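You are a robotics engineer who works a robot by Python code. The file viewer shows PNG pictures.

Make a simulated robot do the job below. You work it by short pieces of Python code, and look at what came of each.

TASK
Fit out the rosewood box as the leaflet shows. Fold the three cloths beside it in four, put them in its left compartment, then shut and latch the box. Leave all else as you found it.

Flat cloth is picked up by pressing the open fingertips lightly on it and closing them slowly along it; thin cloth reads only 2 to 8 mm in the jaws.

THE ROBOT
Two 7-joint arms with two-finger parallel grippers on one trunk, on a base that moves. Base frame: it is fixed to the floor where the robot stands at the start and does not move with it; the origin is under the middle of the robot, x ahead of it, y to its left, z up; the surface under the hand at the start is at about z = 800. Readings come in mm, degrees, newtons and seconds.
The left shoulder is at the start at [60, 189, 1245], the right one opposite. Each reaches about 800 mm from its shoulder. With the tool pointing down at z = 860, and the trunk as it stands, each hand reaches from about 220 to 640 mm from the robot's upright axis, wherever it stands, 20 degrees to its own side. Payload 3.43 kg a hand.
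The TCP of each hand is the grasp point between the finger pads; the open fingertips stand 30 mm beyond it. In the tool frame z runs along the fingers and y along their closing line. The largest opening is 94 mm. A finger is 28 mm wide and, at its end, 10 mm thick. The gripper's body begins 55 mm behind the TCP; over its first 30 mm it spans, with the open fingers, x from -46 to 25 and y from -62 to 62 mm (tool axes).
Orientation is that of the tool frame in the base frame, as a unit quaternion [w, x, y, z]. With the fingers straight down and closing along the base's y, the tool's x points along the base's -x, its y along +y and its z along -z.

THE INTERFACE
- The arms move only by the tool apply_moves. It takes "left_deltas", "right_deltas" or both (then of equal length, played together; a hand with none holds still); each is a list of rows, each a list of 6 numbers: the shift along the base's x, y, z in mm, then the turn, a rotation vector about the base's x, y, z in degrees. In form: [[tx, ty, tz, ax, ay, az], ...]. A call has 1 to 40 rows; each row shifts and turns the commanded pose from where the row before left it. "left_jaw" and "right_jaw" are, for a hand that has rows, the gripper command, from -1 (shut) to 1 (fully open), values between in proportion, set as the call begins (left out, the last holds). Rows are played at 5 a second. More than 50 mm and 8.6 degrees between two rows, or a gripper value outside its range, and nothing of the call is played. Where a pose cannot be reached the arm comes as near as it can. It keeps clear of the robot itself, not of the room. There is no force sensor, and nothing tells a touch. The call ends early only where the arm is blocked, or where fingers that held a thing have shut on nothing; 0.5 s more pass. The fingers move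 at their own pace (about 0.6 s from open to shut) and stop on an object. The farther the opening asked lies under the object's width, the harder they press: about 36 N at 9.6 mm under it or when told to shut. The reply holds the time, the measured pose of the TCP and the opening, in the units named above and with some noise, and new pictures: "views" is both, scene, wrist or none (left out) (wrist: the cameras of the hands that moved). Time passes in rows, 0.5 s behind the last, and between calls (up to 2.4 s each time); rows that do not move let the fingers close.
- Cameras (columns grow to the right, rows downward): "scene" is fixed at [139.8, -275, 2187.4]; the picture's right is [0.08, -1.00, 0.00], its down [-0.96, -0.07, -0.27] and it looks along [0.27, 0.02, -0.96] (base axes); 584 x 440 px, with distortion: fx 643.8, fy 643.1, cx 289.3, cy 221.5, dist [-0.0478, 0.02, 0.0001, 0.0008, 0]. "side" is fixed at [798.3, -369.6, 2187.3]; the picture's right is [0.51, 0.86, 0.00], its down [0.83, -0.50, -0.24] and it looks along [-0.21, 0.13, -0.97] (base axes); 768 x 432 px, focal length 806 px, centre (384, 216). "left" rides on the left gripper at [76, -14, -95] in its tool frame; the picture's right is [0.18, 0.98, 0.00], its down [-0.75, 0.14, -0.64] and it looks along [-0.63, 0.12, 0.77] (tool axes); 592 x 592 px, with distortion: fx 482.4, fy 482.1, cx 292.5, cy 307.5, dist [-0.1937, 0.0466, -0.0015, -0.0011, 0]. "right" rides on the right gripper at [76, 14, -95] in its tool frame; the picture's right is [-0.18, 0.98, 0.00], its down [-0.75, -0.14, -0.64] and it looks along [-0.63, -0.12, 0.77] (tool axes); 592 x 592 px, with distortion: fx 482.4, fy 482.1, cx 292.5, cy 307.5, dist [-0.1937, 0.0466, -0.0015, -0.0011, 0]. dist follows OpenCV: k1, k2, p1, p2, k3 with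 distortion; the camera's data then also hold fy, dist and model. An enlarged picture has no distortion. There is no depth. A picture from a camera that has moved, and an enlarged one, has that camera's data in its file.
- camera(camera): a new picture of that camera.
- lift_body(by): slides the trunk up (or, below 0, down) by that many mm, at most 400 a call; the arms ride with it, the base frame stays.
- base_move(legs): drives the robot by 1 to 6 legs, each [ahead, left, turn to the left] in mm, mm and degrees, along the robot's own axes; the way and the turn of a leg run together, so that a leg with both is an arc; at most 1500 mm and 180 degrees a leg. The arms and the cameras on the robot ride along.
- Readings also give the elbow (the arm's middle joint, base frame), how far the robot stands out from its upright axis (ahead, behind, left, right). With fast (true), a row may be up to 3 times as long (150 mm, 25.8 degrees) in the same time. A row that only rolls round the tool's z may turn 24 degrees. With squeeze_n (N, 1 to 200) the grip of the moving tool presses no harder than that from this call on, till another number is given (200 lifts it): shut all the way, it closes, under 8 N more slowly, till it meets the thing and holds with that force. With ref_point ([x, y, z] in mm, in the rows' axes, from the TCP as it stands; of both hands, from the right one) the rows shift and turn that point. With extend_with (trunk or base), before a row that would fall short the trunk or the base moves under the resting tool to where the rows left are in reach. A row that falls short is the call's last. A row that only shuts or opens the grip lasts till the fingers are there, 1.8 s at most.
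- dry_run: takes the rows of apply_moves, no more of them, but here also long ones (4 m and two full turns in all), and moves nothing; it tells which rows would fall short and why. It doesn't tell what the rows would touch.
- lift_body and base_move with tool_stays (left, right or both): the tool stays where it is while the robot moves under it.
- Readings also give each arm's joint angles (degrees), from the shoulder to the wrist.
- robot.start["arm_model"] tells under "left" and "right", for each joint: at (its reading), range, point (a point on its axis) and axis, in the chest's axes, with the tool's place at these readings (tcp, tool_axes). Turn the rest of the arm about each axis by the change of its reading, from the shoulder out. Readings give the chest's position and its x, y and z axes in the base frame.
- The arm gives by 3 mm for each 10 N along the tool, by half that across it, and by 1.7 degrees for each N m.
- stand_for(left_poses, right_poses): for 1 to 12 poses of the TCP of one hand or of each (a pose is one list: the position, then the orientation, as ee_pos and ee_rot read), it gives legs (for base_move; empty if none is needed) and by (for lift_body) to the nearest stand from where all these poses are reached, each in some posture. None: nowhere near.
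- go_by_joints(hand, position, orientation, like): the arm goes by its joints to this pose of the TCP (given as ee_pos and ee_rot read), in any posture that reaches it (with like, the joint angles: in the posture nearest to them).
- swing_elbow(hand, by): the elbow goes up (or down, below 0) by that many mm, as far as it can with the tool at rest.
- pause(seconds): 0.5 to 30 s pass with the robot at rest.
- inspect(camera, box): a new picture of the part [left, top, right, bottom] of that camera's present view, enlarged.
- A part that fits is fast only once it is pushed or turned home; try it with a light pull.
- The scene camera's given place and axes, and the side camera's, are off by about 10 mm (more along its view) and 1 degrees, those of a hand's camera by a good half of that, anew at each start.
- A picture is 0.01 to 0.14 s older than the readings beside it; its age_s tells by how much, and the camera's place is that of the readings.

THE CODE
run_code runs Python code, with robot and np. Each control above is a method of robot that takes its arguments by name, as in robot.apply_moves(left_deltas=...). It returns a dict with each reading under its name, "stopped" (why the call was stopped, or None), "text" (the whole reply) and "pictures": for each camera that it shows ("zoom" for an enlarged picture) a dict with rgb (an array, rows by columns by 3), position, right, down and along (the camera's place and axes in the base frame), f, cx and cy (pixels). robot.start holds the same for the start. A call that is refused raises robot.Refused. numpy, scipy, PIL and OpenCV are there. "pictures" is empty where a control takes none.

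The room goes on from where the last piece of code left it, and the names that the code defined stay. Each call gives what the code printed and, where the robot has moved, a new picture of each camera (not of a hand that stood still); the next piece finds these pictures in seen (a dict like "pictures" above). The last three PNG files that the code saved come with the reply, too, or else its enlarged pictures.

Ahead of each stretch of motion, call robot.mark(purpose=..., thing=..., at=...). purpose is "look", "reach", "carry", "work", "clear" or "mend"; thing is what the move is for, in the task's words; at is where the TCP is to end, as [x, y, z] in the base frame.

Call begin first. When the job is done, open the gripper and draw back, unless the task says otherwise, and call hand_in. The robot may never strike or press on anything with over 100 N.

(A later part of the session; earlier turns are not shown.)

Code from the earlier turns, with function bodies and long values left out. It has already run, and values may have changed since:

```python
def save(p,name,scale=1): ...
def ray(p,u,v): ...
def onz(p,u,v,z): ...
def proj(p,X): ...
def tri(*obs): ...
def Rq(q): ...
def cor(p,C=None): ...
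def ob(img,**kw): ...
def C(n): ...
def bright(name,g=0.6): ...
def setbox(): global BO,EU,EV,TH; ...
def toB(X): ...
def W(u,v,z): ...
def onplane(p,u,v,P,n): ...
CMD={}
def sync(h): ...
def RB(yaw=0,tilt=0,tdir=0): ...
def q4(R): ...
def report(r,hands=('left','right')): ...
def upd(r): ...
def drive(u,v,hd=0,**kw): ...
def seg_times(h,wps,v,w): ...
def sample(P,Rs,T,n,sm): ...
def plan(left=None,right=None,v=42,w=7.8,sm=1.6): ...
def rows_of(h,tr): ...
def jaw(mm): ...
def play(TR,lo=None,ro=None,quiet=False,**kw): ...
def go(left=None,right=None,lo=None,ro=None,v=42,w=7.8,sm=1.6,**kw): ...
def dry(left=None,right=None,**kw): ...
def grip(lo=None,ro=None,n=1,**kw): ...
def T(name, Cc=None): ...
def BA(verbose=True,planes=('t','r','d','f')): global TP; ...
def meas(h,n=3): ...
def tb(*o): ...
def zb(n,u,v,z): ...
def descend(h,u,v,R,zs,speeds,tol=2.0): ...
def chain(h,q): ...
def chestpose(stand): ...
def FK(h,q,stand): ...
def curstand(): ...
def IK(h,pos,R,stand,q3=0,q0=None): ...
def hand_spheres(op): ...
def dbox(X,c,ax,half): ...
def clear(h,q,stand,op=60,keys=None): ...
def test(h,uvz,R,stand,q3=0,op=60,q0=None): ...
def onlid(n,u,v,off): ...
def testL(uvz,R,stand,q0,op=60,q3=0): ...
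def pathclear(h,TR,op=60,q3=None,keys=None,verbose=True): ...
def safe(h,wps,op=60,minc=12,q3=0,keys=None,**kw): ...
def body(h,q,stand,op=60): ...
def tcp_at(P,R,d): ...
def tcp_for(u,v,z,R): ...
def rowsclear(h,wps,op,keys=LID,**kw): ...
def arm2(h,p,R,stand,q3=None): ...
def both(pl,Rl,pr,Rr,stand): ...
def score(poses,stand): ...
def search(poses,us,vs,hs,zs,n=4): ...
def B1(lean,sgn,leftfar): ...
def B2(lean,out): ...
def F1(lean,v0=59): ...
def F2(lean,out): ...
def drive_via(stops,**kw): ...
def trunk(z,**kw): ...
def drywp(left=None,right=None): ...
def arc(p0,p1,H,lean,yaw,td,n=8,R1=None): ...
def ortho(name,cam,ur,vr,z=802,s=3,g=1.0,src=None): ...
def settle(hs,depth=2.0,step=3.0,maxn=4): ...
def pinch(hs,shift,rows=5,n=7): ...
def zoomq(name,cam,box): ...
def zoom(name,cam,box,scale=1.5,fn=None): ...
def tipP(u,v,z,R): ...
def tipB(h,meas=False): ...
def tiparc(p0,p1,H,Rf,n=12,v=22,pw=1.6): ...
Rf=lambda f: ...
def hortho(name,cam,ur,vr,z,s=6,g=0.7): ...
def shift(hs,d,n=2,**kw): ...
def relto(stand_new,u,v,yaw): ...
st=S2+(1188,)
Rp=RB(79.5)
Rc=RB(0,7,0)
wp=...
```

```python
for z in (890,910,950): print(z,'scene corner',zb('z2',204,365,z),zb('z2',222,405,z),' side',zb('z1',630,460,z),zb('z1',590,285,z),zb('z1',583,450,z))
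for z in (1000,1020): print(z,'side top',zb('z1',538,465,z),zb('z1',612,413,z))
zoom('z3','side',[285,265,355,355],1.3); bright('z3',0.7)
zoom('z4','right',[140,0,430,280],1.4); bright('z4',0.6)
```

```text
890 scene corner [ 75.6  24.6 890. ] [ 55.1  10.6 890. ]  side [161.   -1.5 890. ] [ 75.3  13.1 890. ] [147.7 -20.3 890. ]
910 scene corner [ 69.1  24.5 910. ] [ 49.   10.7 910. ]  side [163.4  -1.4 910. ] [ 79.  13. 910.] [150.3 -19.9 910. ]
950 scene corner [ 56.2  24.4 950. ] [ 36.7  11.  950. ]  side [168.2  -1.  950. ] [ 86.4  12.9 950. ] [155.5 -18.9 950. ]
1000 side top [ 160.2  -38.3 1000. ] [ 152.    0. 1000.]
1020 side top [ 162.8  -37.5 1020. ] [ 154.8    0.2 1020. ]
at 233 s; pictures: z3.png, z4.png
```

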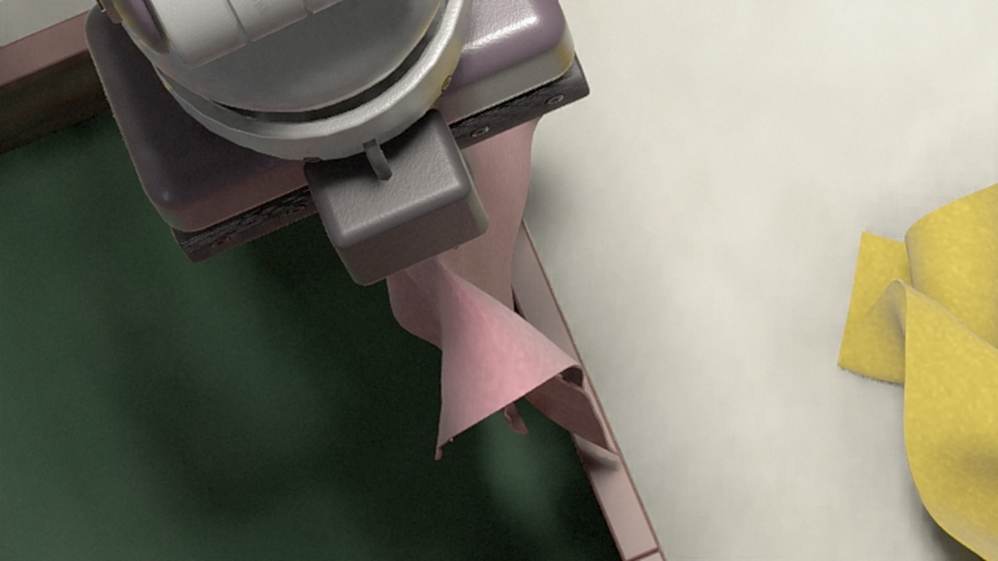

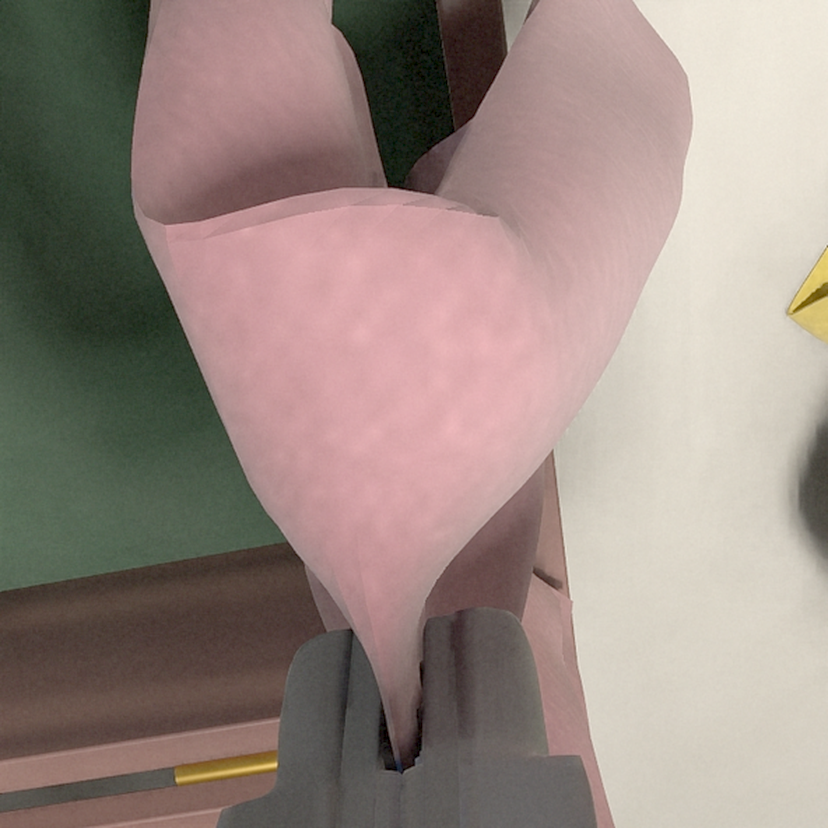

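```python
R4=RB(0,4,0); R0=RB(0)
wp=[(tipP(99,18,1003,Rc),Rc,22),(tipP(99,28,985,Rc),Rc,16),(tipP(99,18,962,R4),R4,16),(tipP(99,-20,944,R4),R4,18),(tipP(99,-52,906,R0),R0,16),(tipP(99,-76,876,R0),R0,12)]
if drywp(right=wp):
    go(right=wp,sm=1.0)
    zoom('z1','side',[220,220,380,380],1.4); bright('z1',0.7)
    zoom('z2','right',[0,0,592,480],1.4); bright('z2',0.55)
```

```text
every row is in reach
right B [ 99.1 -76.4 905.8] err [ 0.  -0.4 -0.2] [ 0.1 -0.  -0.1] open 2.5 q [ 4.4 53.3 21.4 63.8  0.2 41.4 -4.6] elbowB [-108.  -61. 1292.]
t 236.4 baseB [-456.9  149.7] -0.3 chest z 1188.2
at 237 s; pictures: scene, right, side, z1.png, z2.png
```

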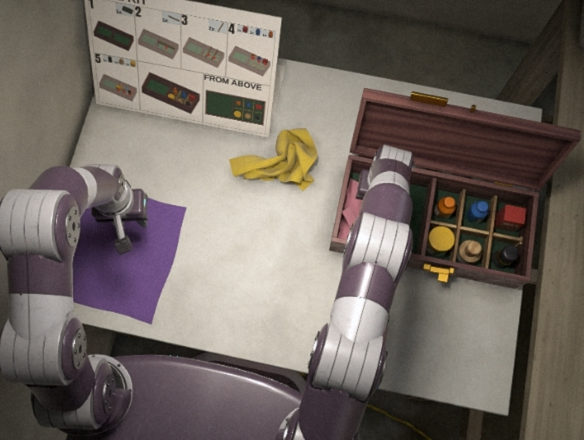

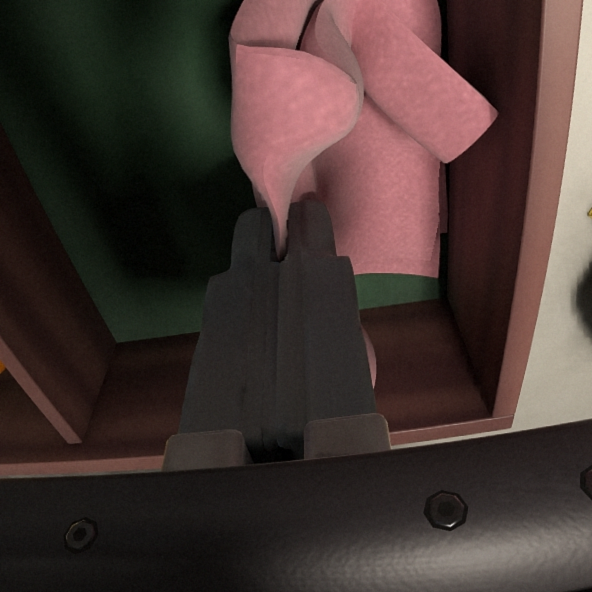

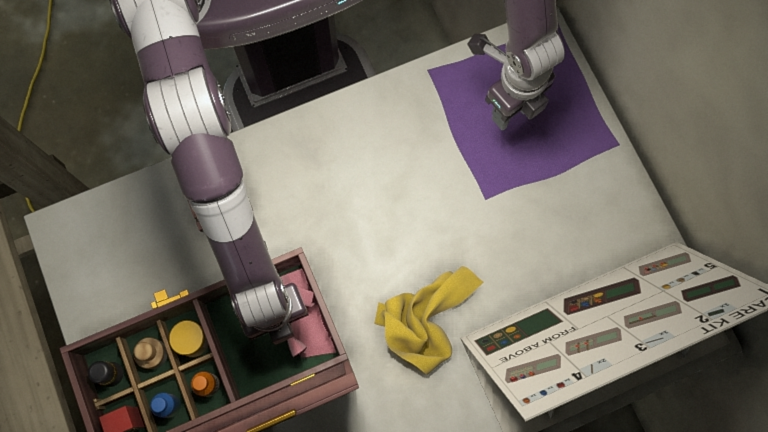

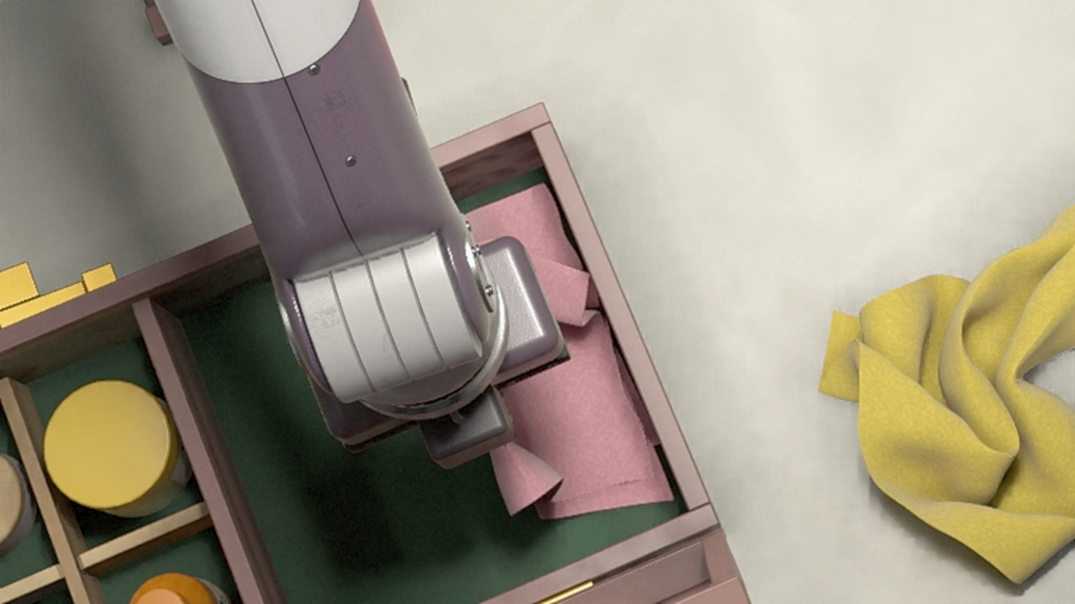

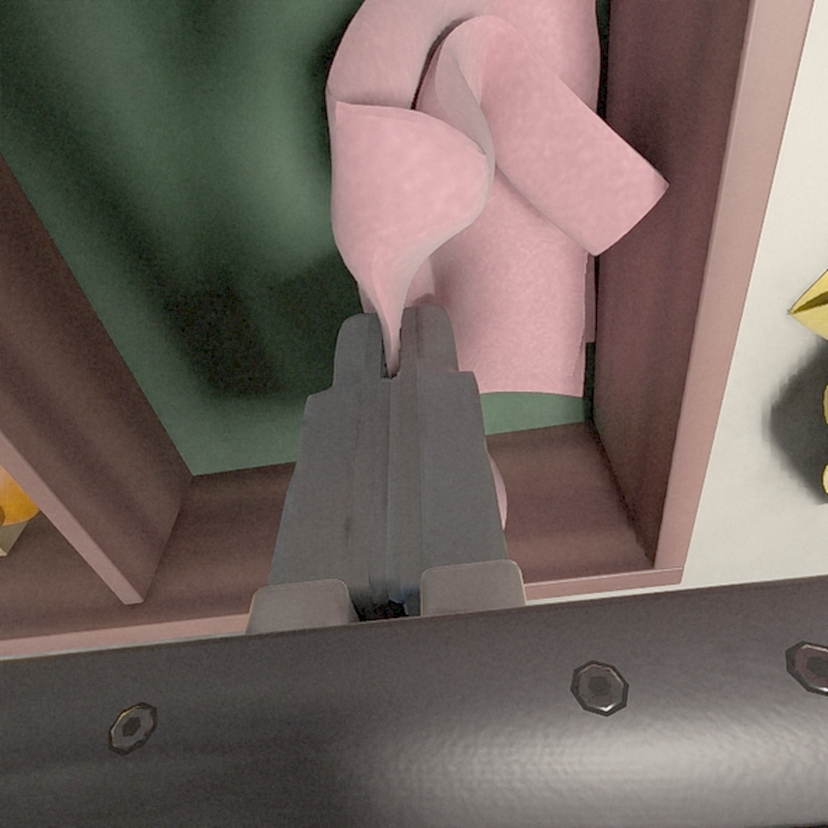

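```python
wp=[(tipP(99,-112,858,R0),R0,14),(tipP(99,-142,838,R0),R0,10)]
go(right=wp,sm=1.0)
zoom('z1','side',[220,220,380,380],1.4); bright('z1',0.7)
zoom('z2','right',[0,0,592,480],1.4); bright('z2',0.55)
zoom('z3','scene',[310,130,450,270],1.4); bright('z3',0.7)
```

```text
right B [  98.4 -142.6  868.5] err [-0.7 -0.5  0.5] [-0.2  0.1 -0.1] open 2.5 q [ 11.8  60.6  20.3  58.3  -0.3  40.7 -11.7] elbowB [-102.5  -99.6 1256.9]
t 239.0 baseB [-456.9  149.7] -0.3 chest z 1188.2
at 239 s; pictures: scene, right, side, z1.png, z2.png, z3.png
```

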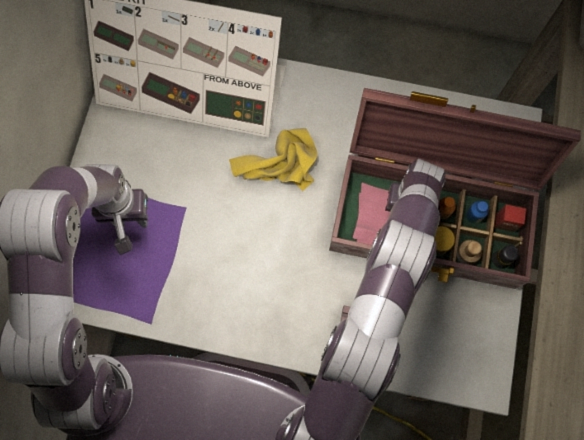

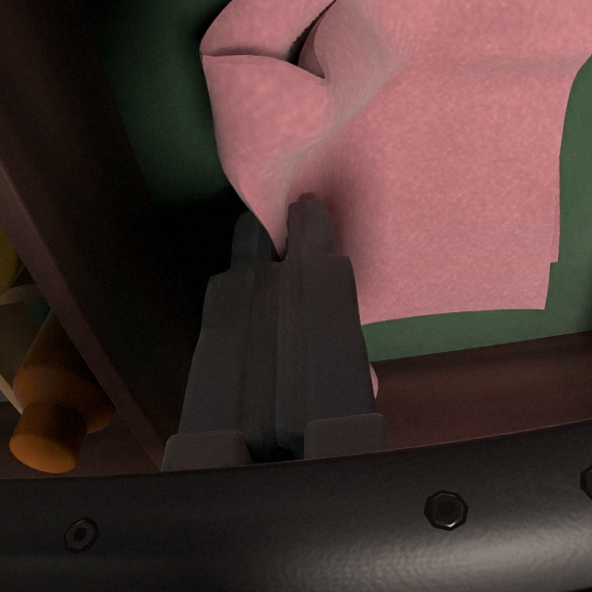

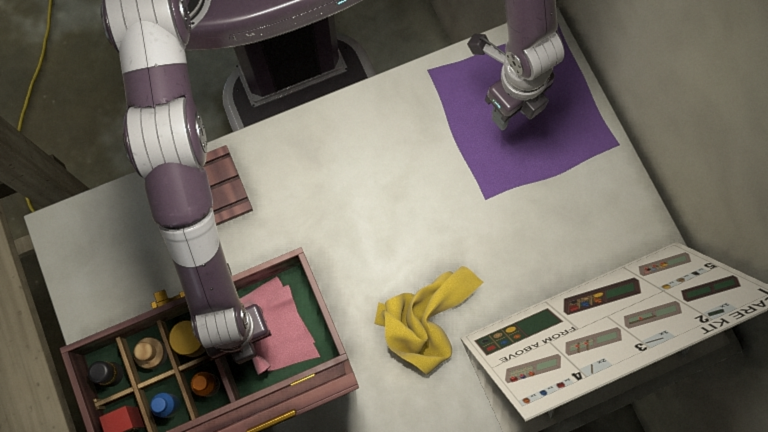

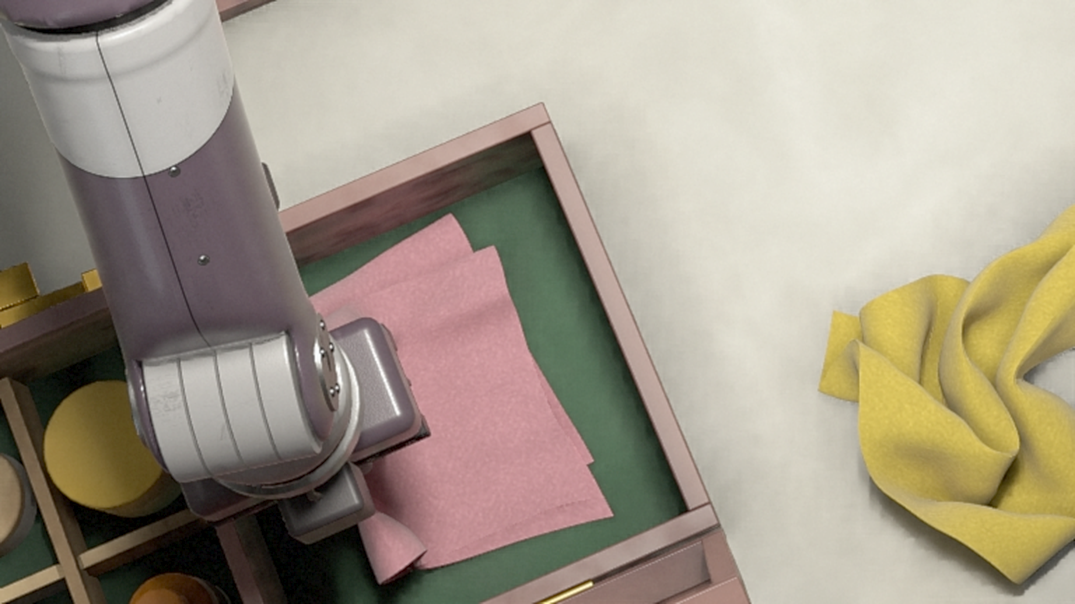

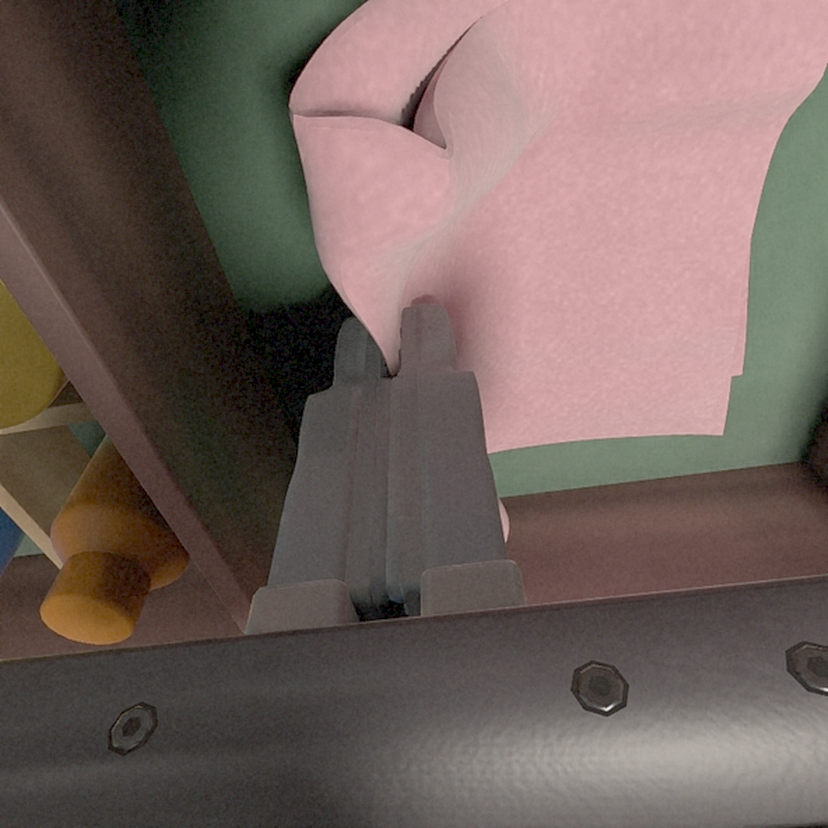

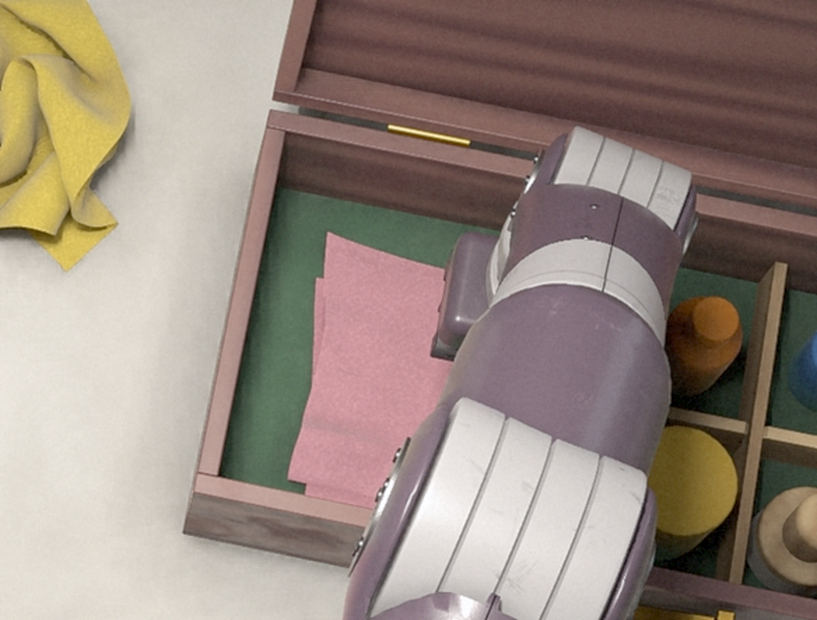

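```python
Rl8=RB(0,6,90)
wp=[(tipP(99,-141,839,Rl8),Rl8,1.2),(tipP(99,-143,870,R0),R0,12),(tipP(85,-120,930,R0),R0,24),(tipP(40,-60,960,R4),R4,30)]
robot.mark(purpose='clear',thing='pink cloth',at=[float(x) for x in wp[-1][0]])
go(right=wp,ro=34,sm=0.8)
zoom('z1','side',[200,230,370,400],1.4); bright('z1',0.7)
zoom('z2','right',[0,100,592,480],1.4); bright('z2',0.55)
```

```text
right B [ 37.1 -59.9 989.5] err [-0.7  0.2 -0.4] [-0.1 -0.  -0.1] open 33.6 q [ 2.9 27.8 28.3 86.3  0.3 33.4 -3.3] elbowB [-171.2  -49.6 1388. ]
t 241.7 baseB [-456.9  149.7] -0.3 chest z 1188.2
at 242 s; pictures: scene, right, side, z1.png, z2.png
```

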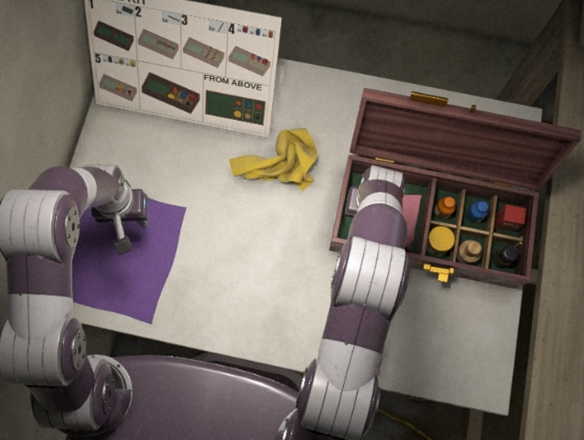

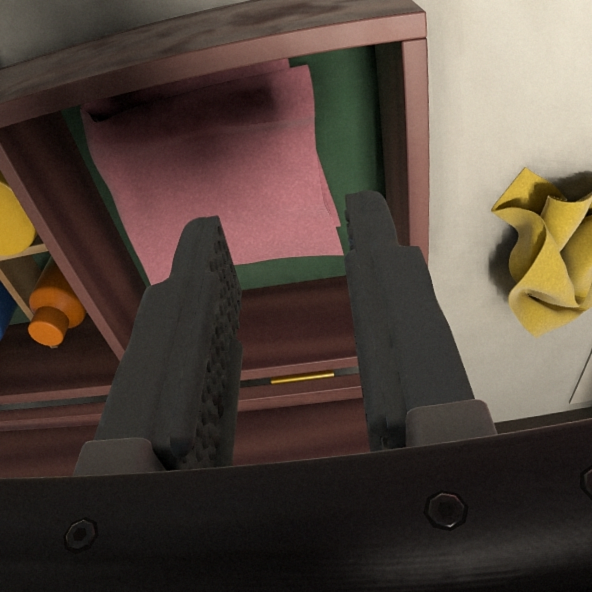

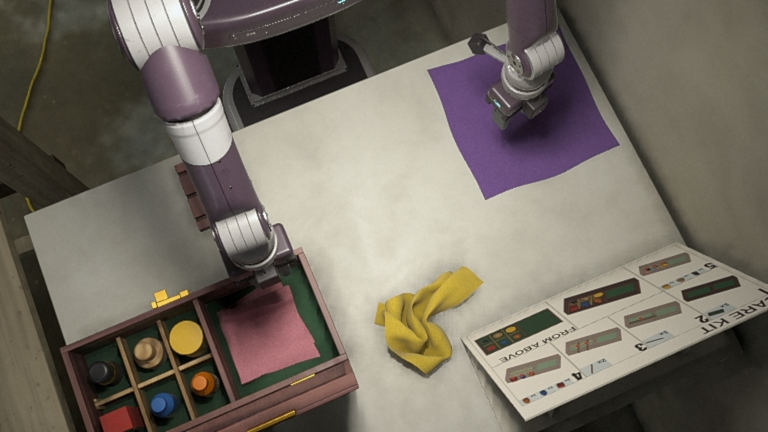

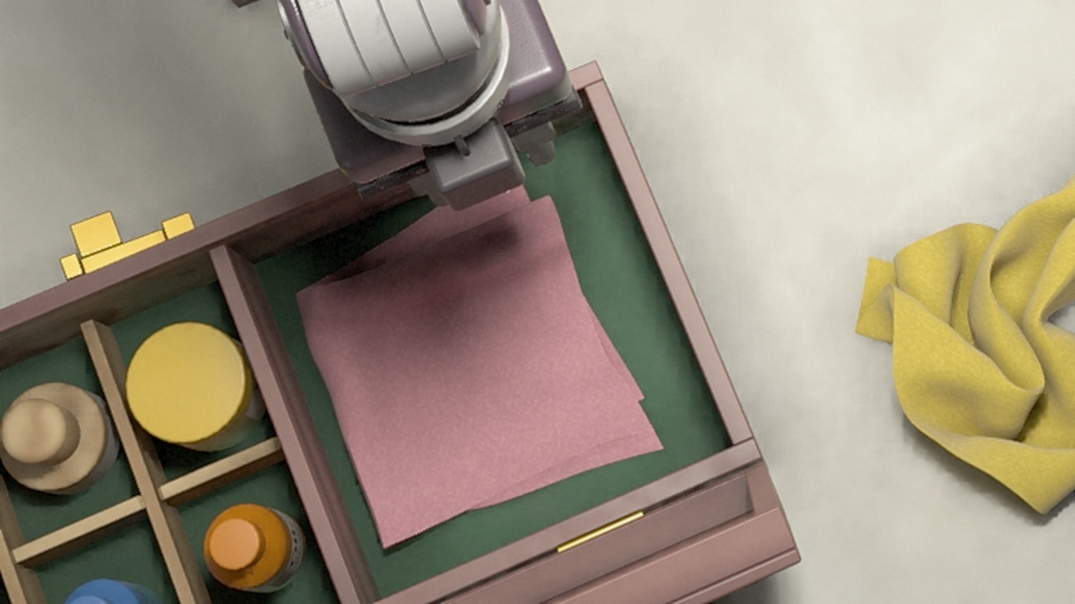

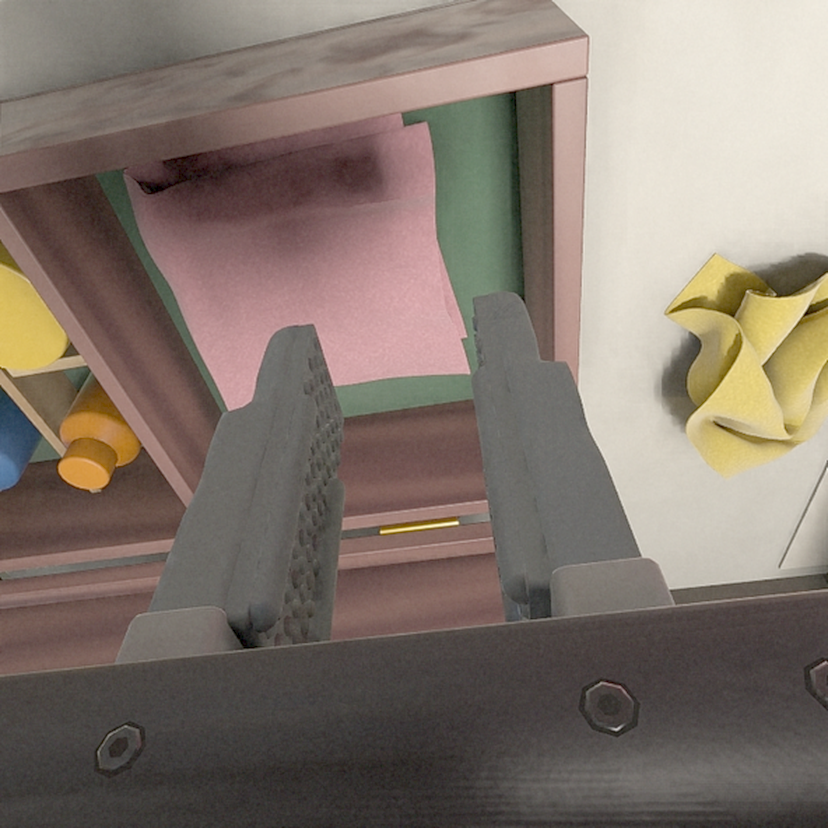

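```python
RL=RB(-90); RR=RB(90)
L=[(tipP(-92,372,880,RB(-55)),RB(-55),30),(tipP(-104,358,830,RL),RL,20),(tipP(-104,358,810,RL),RL,10),(tipP(-104,358,802,RL),RL,4)]
Rr=[(tipP(-50,-60,945,RB(45)),RB(45),20),(tipP(-100,-50,900,RR),RR,14)]
print(drywp(left=L,right=Rr))
st=curstand()
for v in (358,260,158):
    print(both(tipP(-104,v,802,RL),RL,tipP(-100,-50,900,RR),RR,st))
for (u,z) in ((-104,800),(-104,940),(40,825)):
    print(both(tipP(u,386,z,RL),RL,tipP(u,152,z,RR),RR,st))
```

```text
Traceback (most recent call last):
  File "code129", line 4, in <module>
    print(drywp(left=L,right=Rr))
          ~~~~~^^^^^^^^^^^^^^^^^
  File "code84", line 6, in drywp
    t=robot.dry_run(**a)['text']; print(t); return 'every row' in t
      ~~~~~~~~~~~~~^^^^^
Refused: give rows for one hand, or as many for the one as for the other
at 242 s; pictures: none, as the robot has not moved
```

```python
from scipy.spatial.transform import Rotation as _Rot
TR=plan(left=L,right=Rr)
print(type(TR), {k:len(v) for k,v in TR.items()}, type(TR['left'][0]), TR['left'][0])
def drywp(left=None,right=None,**kw):
    TR=plan(left=left,right=right,**kw)
    n=max(len(v) for v in TR.values())
    idx=list(range(n)) if n<=40 else [int(round(x)) for x in np.linspace(0,n-1,40)]
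    a={}
    for h,tr in TR.items():
        tr=list(tr)+[tr[-1]]*(n-len(tr))
        p,R=np.array(CMD[h][0]),CMD[h][1]; rows=[]
        for i in idx:
            q,Q=tr[i][0],tr[i][1]
            rows.append([float(x) for x in list(np.array(q)-p)+list(np.degrees((Q*R.inv()).as_rotvec()))]); p,R=np.array(q),Q
        a[h+'_deltas']=rows
    t=robot.dry_run(**a)['text']; print(t); return 'every row' in t
print(drywp(left=L,right=Rr))
st=curstand()
f=lambda d:{k:round(float(v)) for k,v in d.items()}
for v in (358,260,158):
    print(f(both(tipP(-104,v,802,RL),RL,tipP(-100,-50,900,RR),RR,st)))
for (u,z) in ((-104,800),(-104,940),(40,825)):
    print(f(both(tipP(u,386,z,RL),RL,tipP(u,152,z,RR),RR,st)))
```

```text
<class 'dict'> {'left': 20, 'right': 20} <class 'tuple'> (array([476. ,  64.8, 967.4]), Rotation.from_matrix(array([[-1. , -0.1,  0. ],
                            [-0.1,  1. , -0. ],
                            [ 0. , -0. , -1. ]])))
every row is in reach
True
{'reach': 257, 'arms': 268, 'trunk': 152, 'j6': 42, 'wall': 164}
{'reach': 248, 'arms': 217, 'trunk': 152, 'j6': 42, 'wall': 235}
{'reach': 210, 'arms': 115, 'trunk': 144, 'j6': 42, 'wall': 235}
{'reach': 204, 'arms': 134, 'trunk': 143, 'j6': 46, 'wall': 136}
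{'reach': 236, 'arms': 134, 'trunk': 126, 'j6': 29, 'wall': 136}
{'reach': 92, 'arms': 134, 'trunk': 198, 'j6': 22, 'wall': 136}
at 242 s; pictures: scene, side
```

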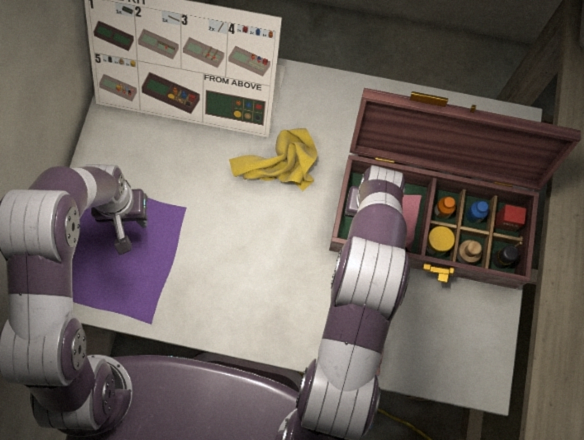

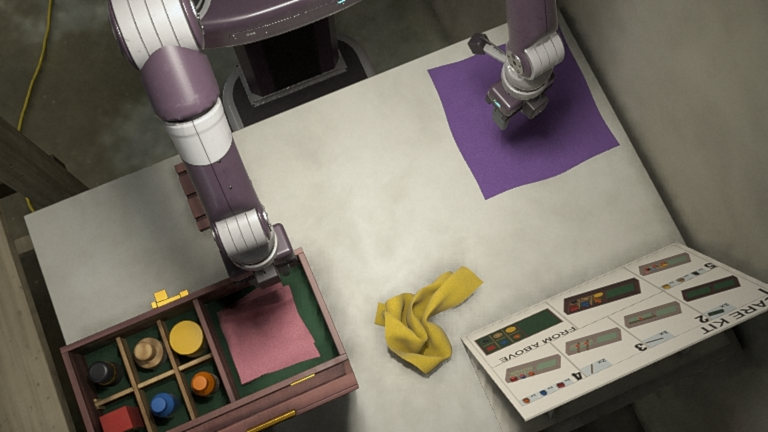

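```python
robot.mark(purpose='reach',thing='purple cloth',at=[float(x) for x in L[-1][0]])
go(left=L,right=Rr,lo=88,ro=42,sm=1.1)
settle(['left'],depth=3.0)
robot.mark(purpose='work',thing='purple cloth',at=[float(x) for x in tipP(-104,158,802,RL)])
z0=tipB('left')[2]
go(left=[(tipP(-104,345,z0,RL),RL,6),(tipP(-104,290,z0,RL),RL,16)],sm=1.0)
ortho('o1','side',(-290,100),(200,640),s=2)
```

```text
left B [-104.2  356.8  834.6] err [-0.4 -1.2  2.6] [ 0.2  0.3 -0. ] open 88.3 q [  3.4  29.7  53.3  93.7  -2.    3.7 -91.2] elbowB [-155.2  353.6 1308.1]
right B [-100.8  -51.   930.3] err [-0.9 -0.8  0.3] [ 0.2  0.1 -0.2] open 41.6 q [  2.5  20.3  35.7 112.3   1.3  11.8 -93.9] elbowB [-190.6  -47.1 1393.9]
t 246.0 baseB [-456.9  149.7] -0.3 chest z 1184.5
{'left': (834.6, np.float64(2.6))}
left B [-103.9  288.9  834.6] err [-0.1 -1.1  2.6] [ 0.4  0.2 -0.2] open 88.3 q [-10.   28.4  55.8  90.7  -3.    5.6 -76.9] elbowB [-161.4  297.9 1306. ]
t 247.7 baseB [-456.9  149.7] -0.3 chest z 1184.4
at 248 s; pictures: scene, right, left, side, o1.png
```

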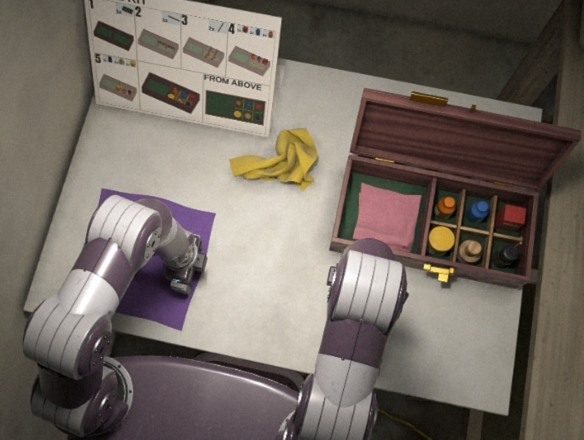

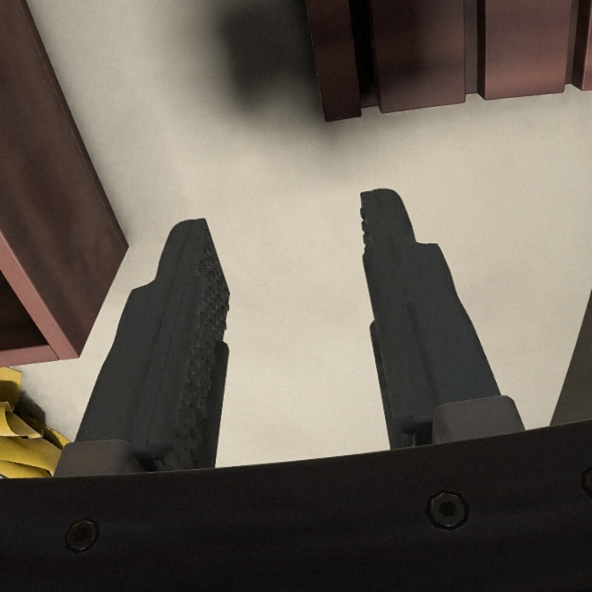

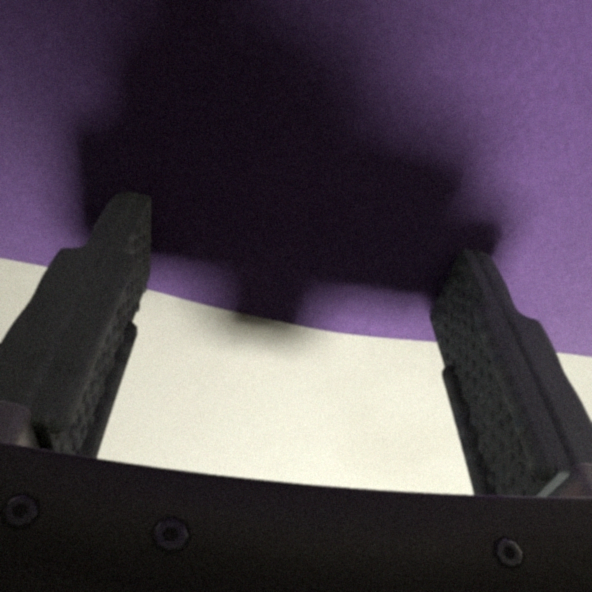

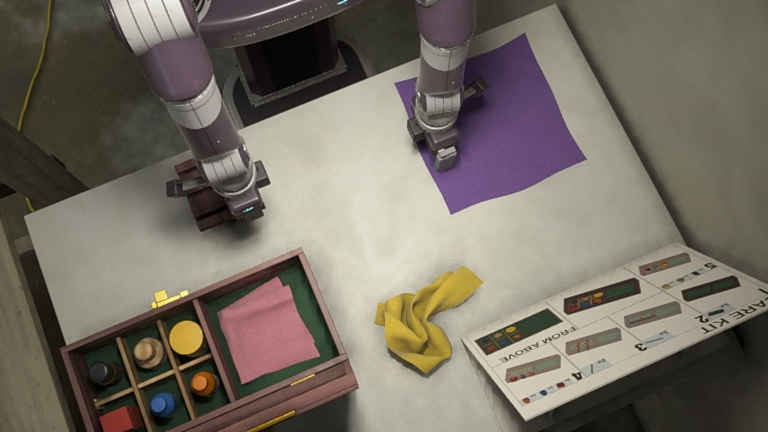

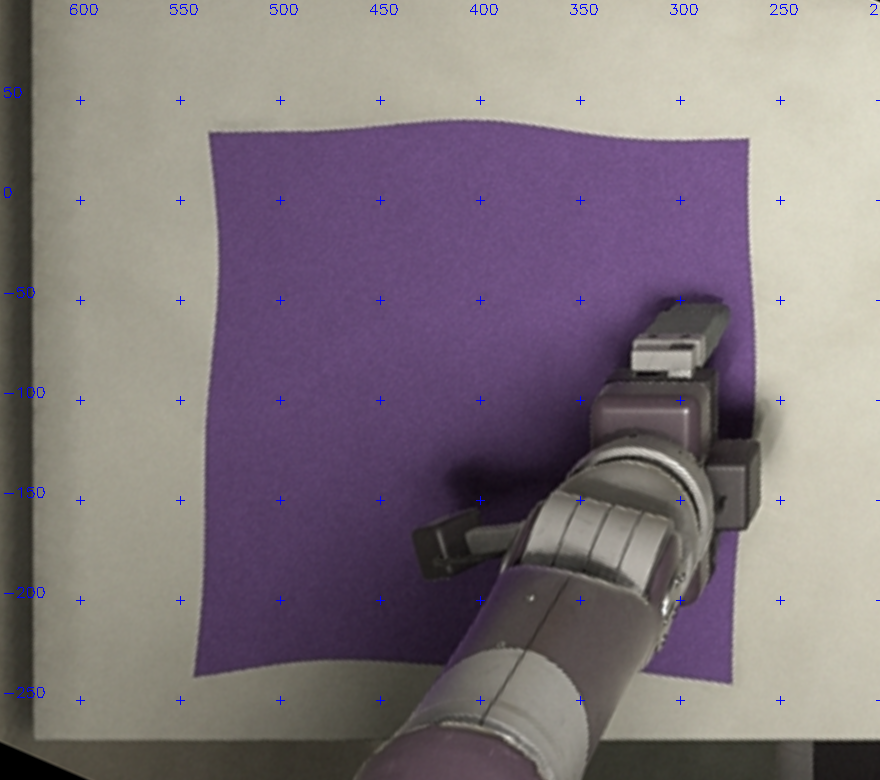

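```python
go(left=[(tipP(-104,280,z0,RL),RL,10),(tipP(-104,168,z0,RL),RL,24),(tipP(-104,158,z0,RL),RL,10)],sm=1.0)
robot.mark(purpose='reach',thing='purple cloth',at=[float(x) for x in tipP(-103,384,805,RL)])
go(left=[(tipP(-104,158,818,RL),RL,12)],sm=0.5,quiet=True)
L=[(tipP(-104,200,850,RL),RL,36),(tipP(-103,340,865,RL),RL,42),(tipP(-103,382,850,RL),RL,26)]
Rr=[(tipP(-101,-30,898,RR),RR,14),(tipP(-104,90,875,RR),RR,36),(tipP(-106,149,846,RR),RR,30)]
if drywp(left=L,right=Rr):
    go(left=L,right=Rr,lo=42,ro=42,sm=1.3)
    ortho('o1','side',(-290,100),(80,460),s=2)
    hortho('o2','left',(-270,60),(100,440),805,s=2,g=0.7)
    hortho('o3','right',(-270,60),(100,440),801,s=2,g=0.7)
```

```text
left B [-103.9  156.5  834.9] err [-0.1 -1.4  2.9] [ 0.   0.3 -0.3] open 88.3 q [-32.   33.5  51.7  81.7   0.5  13.3 -58.5] elbowB [-184.7  208.1 1295.8]
t 250.0 baseB [-456.9  149.7] -0.3 chest z 1184.4
every row is in reach
left B [-103.6  381.7  879.4] err [-0.6 -0.2 -0.6] [-0.1 -0.1  0.3] open 42.3 q [  8.2  18.9  54.7  96.8   0.2   9.4 -97.9] elbowB [-183.6  369.7 1347. ]
right B [-106.2  148.8  876.8] err [-0.2 -0.2  0.8] [ 0.   0.2 -0.2] open 41.6 q [-32.9  34.7  34.6  98.3   0.2  12.4 -57.3] elbowB [-185.6   97.7 1339. ]
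t 253.6 baseB [-456.9  149.7] -0.3 chest z 1184.6
at 254 s; pictures: scene, right, left, side, o1.png, o2.png, o3.png
```

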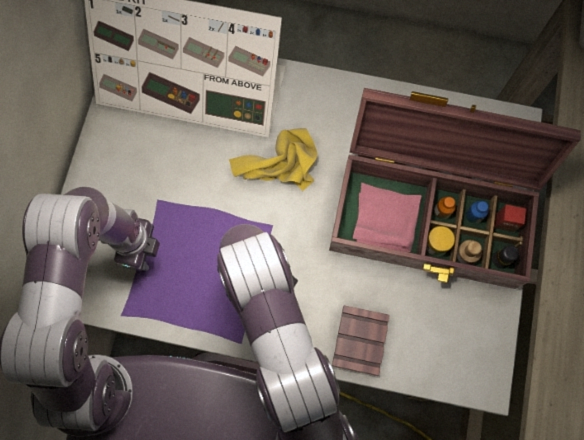

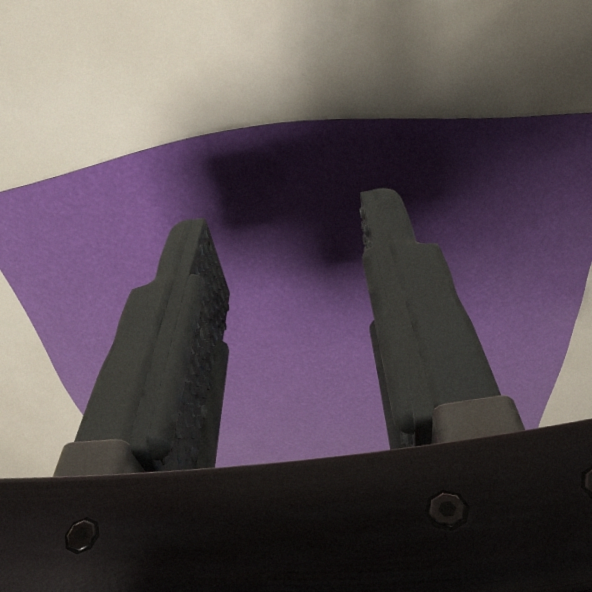

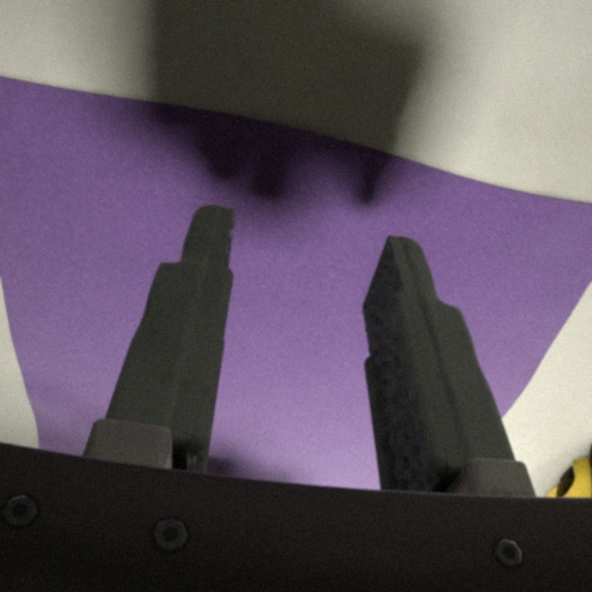

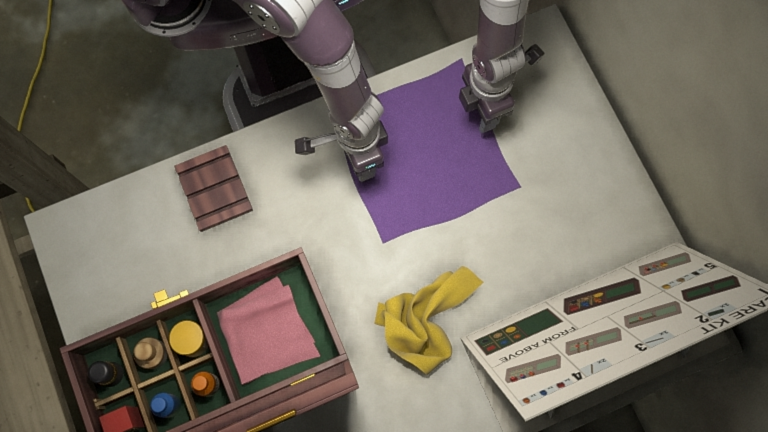

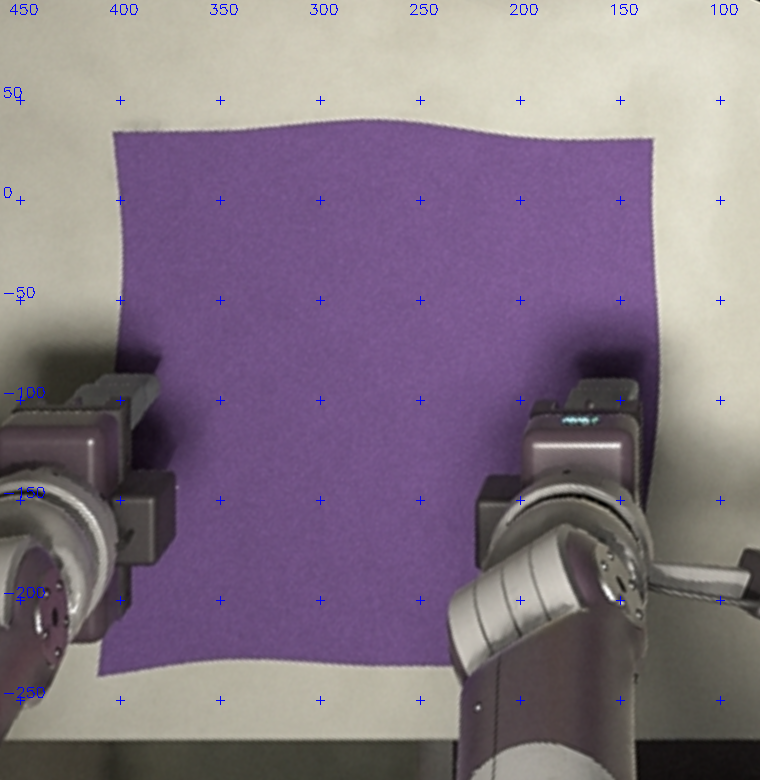

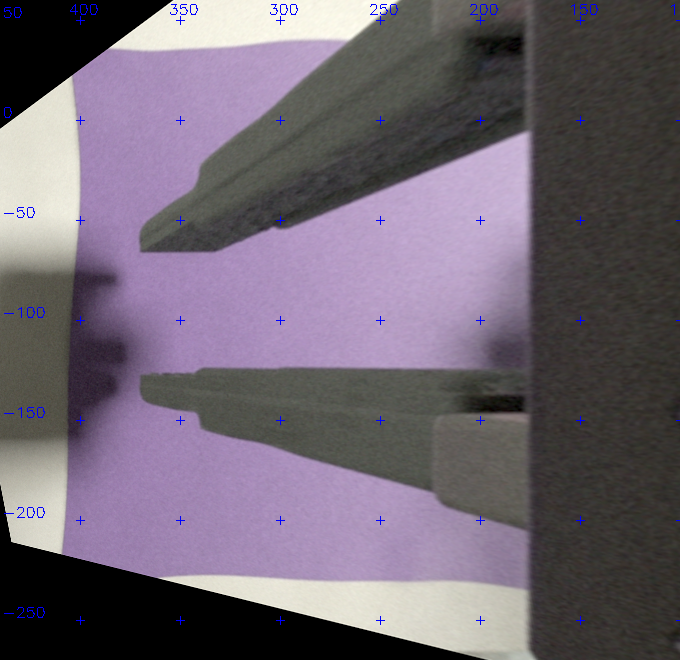

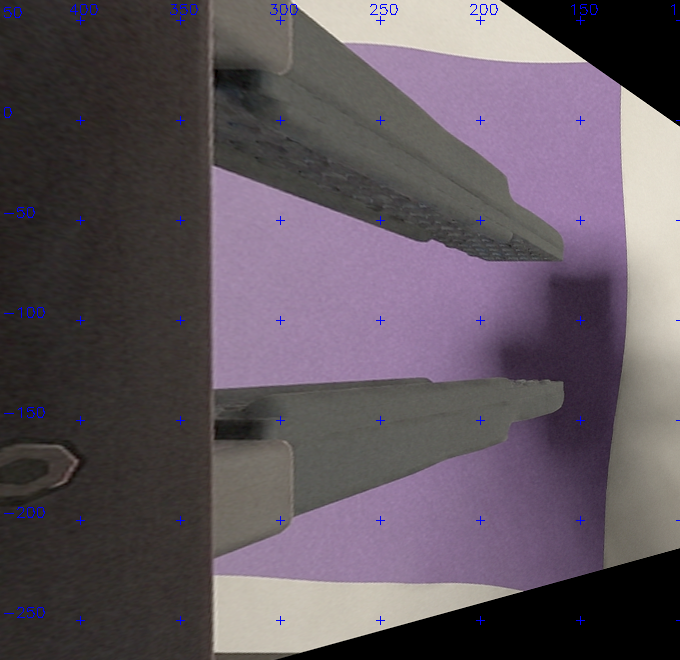

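```python
L=[(tipP(-98,385,815,RL),RL,18),(tipP(-98,385,802.2,RL),RL,5)]
Rr=[(tipP(-103.5,147,810,RR),RR,18),(tipP(-103.5,147,797,RR),RR,5)]
go(left=L,right=Rr,sm=0.8)
settle(['left','right'],depth=2.6)
robot.mark(purpose='work',thing='purple cloth',at=[float(x) for x in tipP(-98,385,805,RL)])
pinch(['left','right'],{'left':0*EV,'right':0*EV},rows=7)
grip(lo=0,ro=0,n=3,squeeze_n=25)
ortho('o1','side',(-290,100),(80,460),s=2)
```

```text
left B [-98.3 384.7 834.5] err [-0.3 -0.3  2.3] [-0.  -0.   0.3] open 42.3 q [  8.7  28.3  56.2  89.6  -0.5   5.9 -97.7] elbowB [-161.   374.7 1306.1]
right B [-103.9  146.   829.8] err [-0.5 -1.   2.8] [ 0.   0.2 -0.2] open 41.4 q [-32.3  42.9  36.1  92.5   0.2   8.6 -57.9] elbowB [-167.4  106.5 1298. ]
t 255.1 baseB [-456.9  149.6] -0.3 chest z 1184.8
{'left': (834.5, np.float64(2.3)), 'right': (829.8, np.float64(2.8))}
left B [-98.1 384.7 834.4] err [-0.1 -0.3  2.2] [-0.1  0.2  0.3] open 2.1 q [  8.6  29.   55.2  89.9   0.    6.1 -98.2] elbowB [-158.9  374.9 1304.9]
right B [-104.1  146.4  829.7] err [-0.6 -0.5  2.7] [ 0.2  0.1 -0. ] open 2.3 q [-32.2  42.9  36.   92.6   1.9   8.4 -59.9] elbowB [-166.2  105.6 1298.1]
t 259.2 baseB [-456.9  149.7] -0.3 chest z 1184.4
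left B [-98.4 384.7 834.3] err [-0.4 -0.2  2.1] [ 0.1 -0.1  0.1] open 2.1 q [  8.6  28.7  55.6  90.1  -1.3   5.6 -96.8] elbowB [-160.  375. 1306.]
right B [-104.   146.4  829.7] err [-0.5 -0.6  2.7] [ 0.2  0.1 -0.2] open 2.1 q [-32.2  42.9  36.   92.6   1.6   8.5 -59.5] elbowB [-166.2  105.6 1298.1]
t 259.9 baseB [-456.9  149.7] -0.3 chest z 1184.3
at 260 s; pictures: scene, right, left, side, o1.png
```

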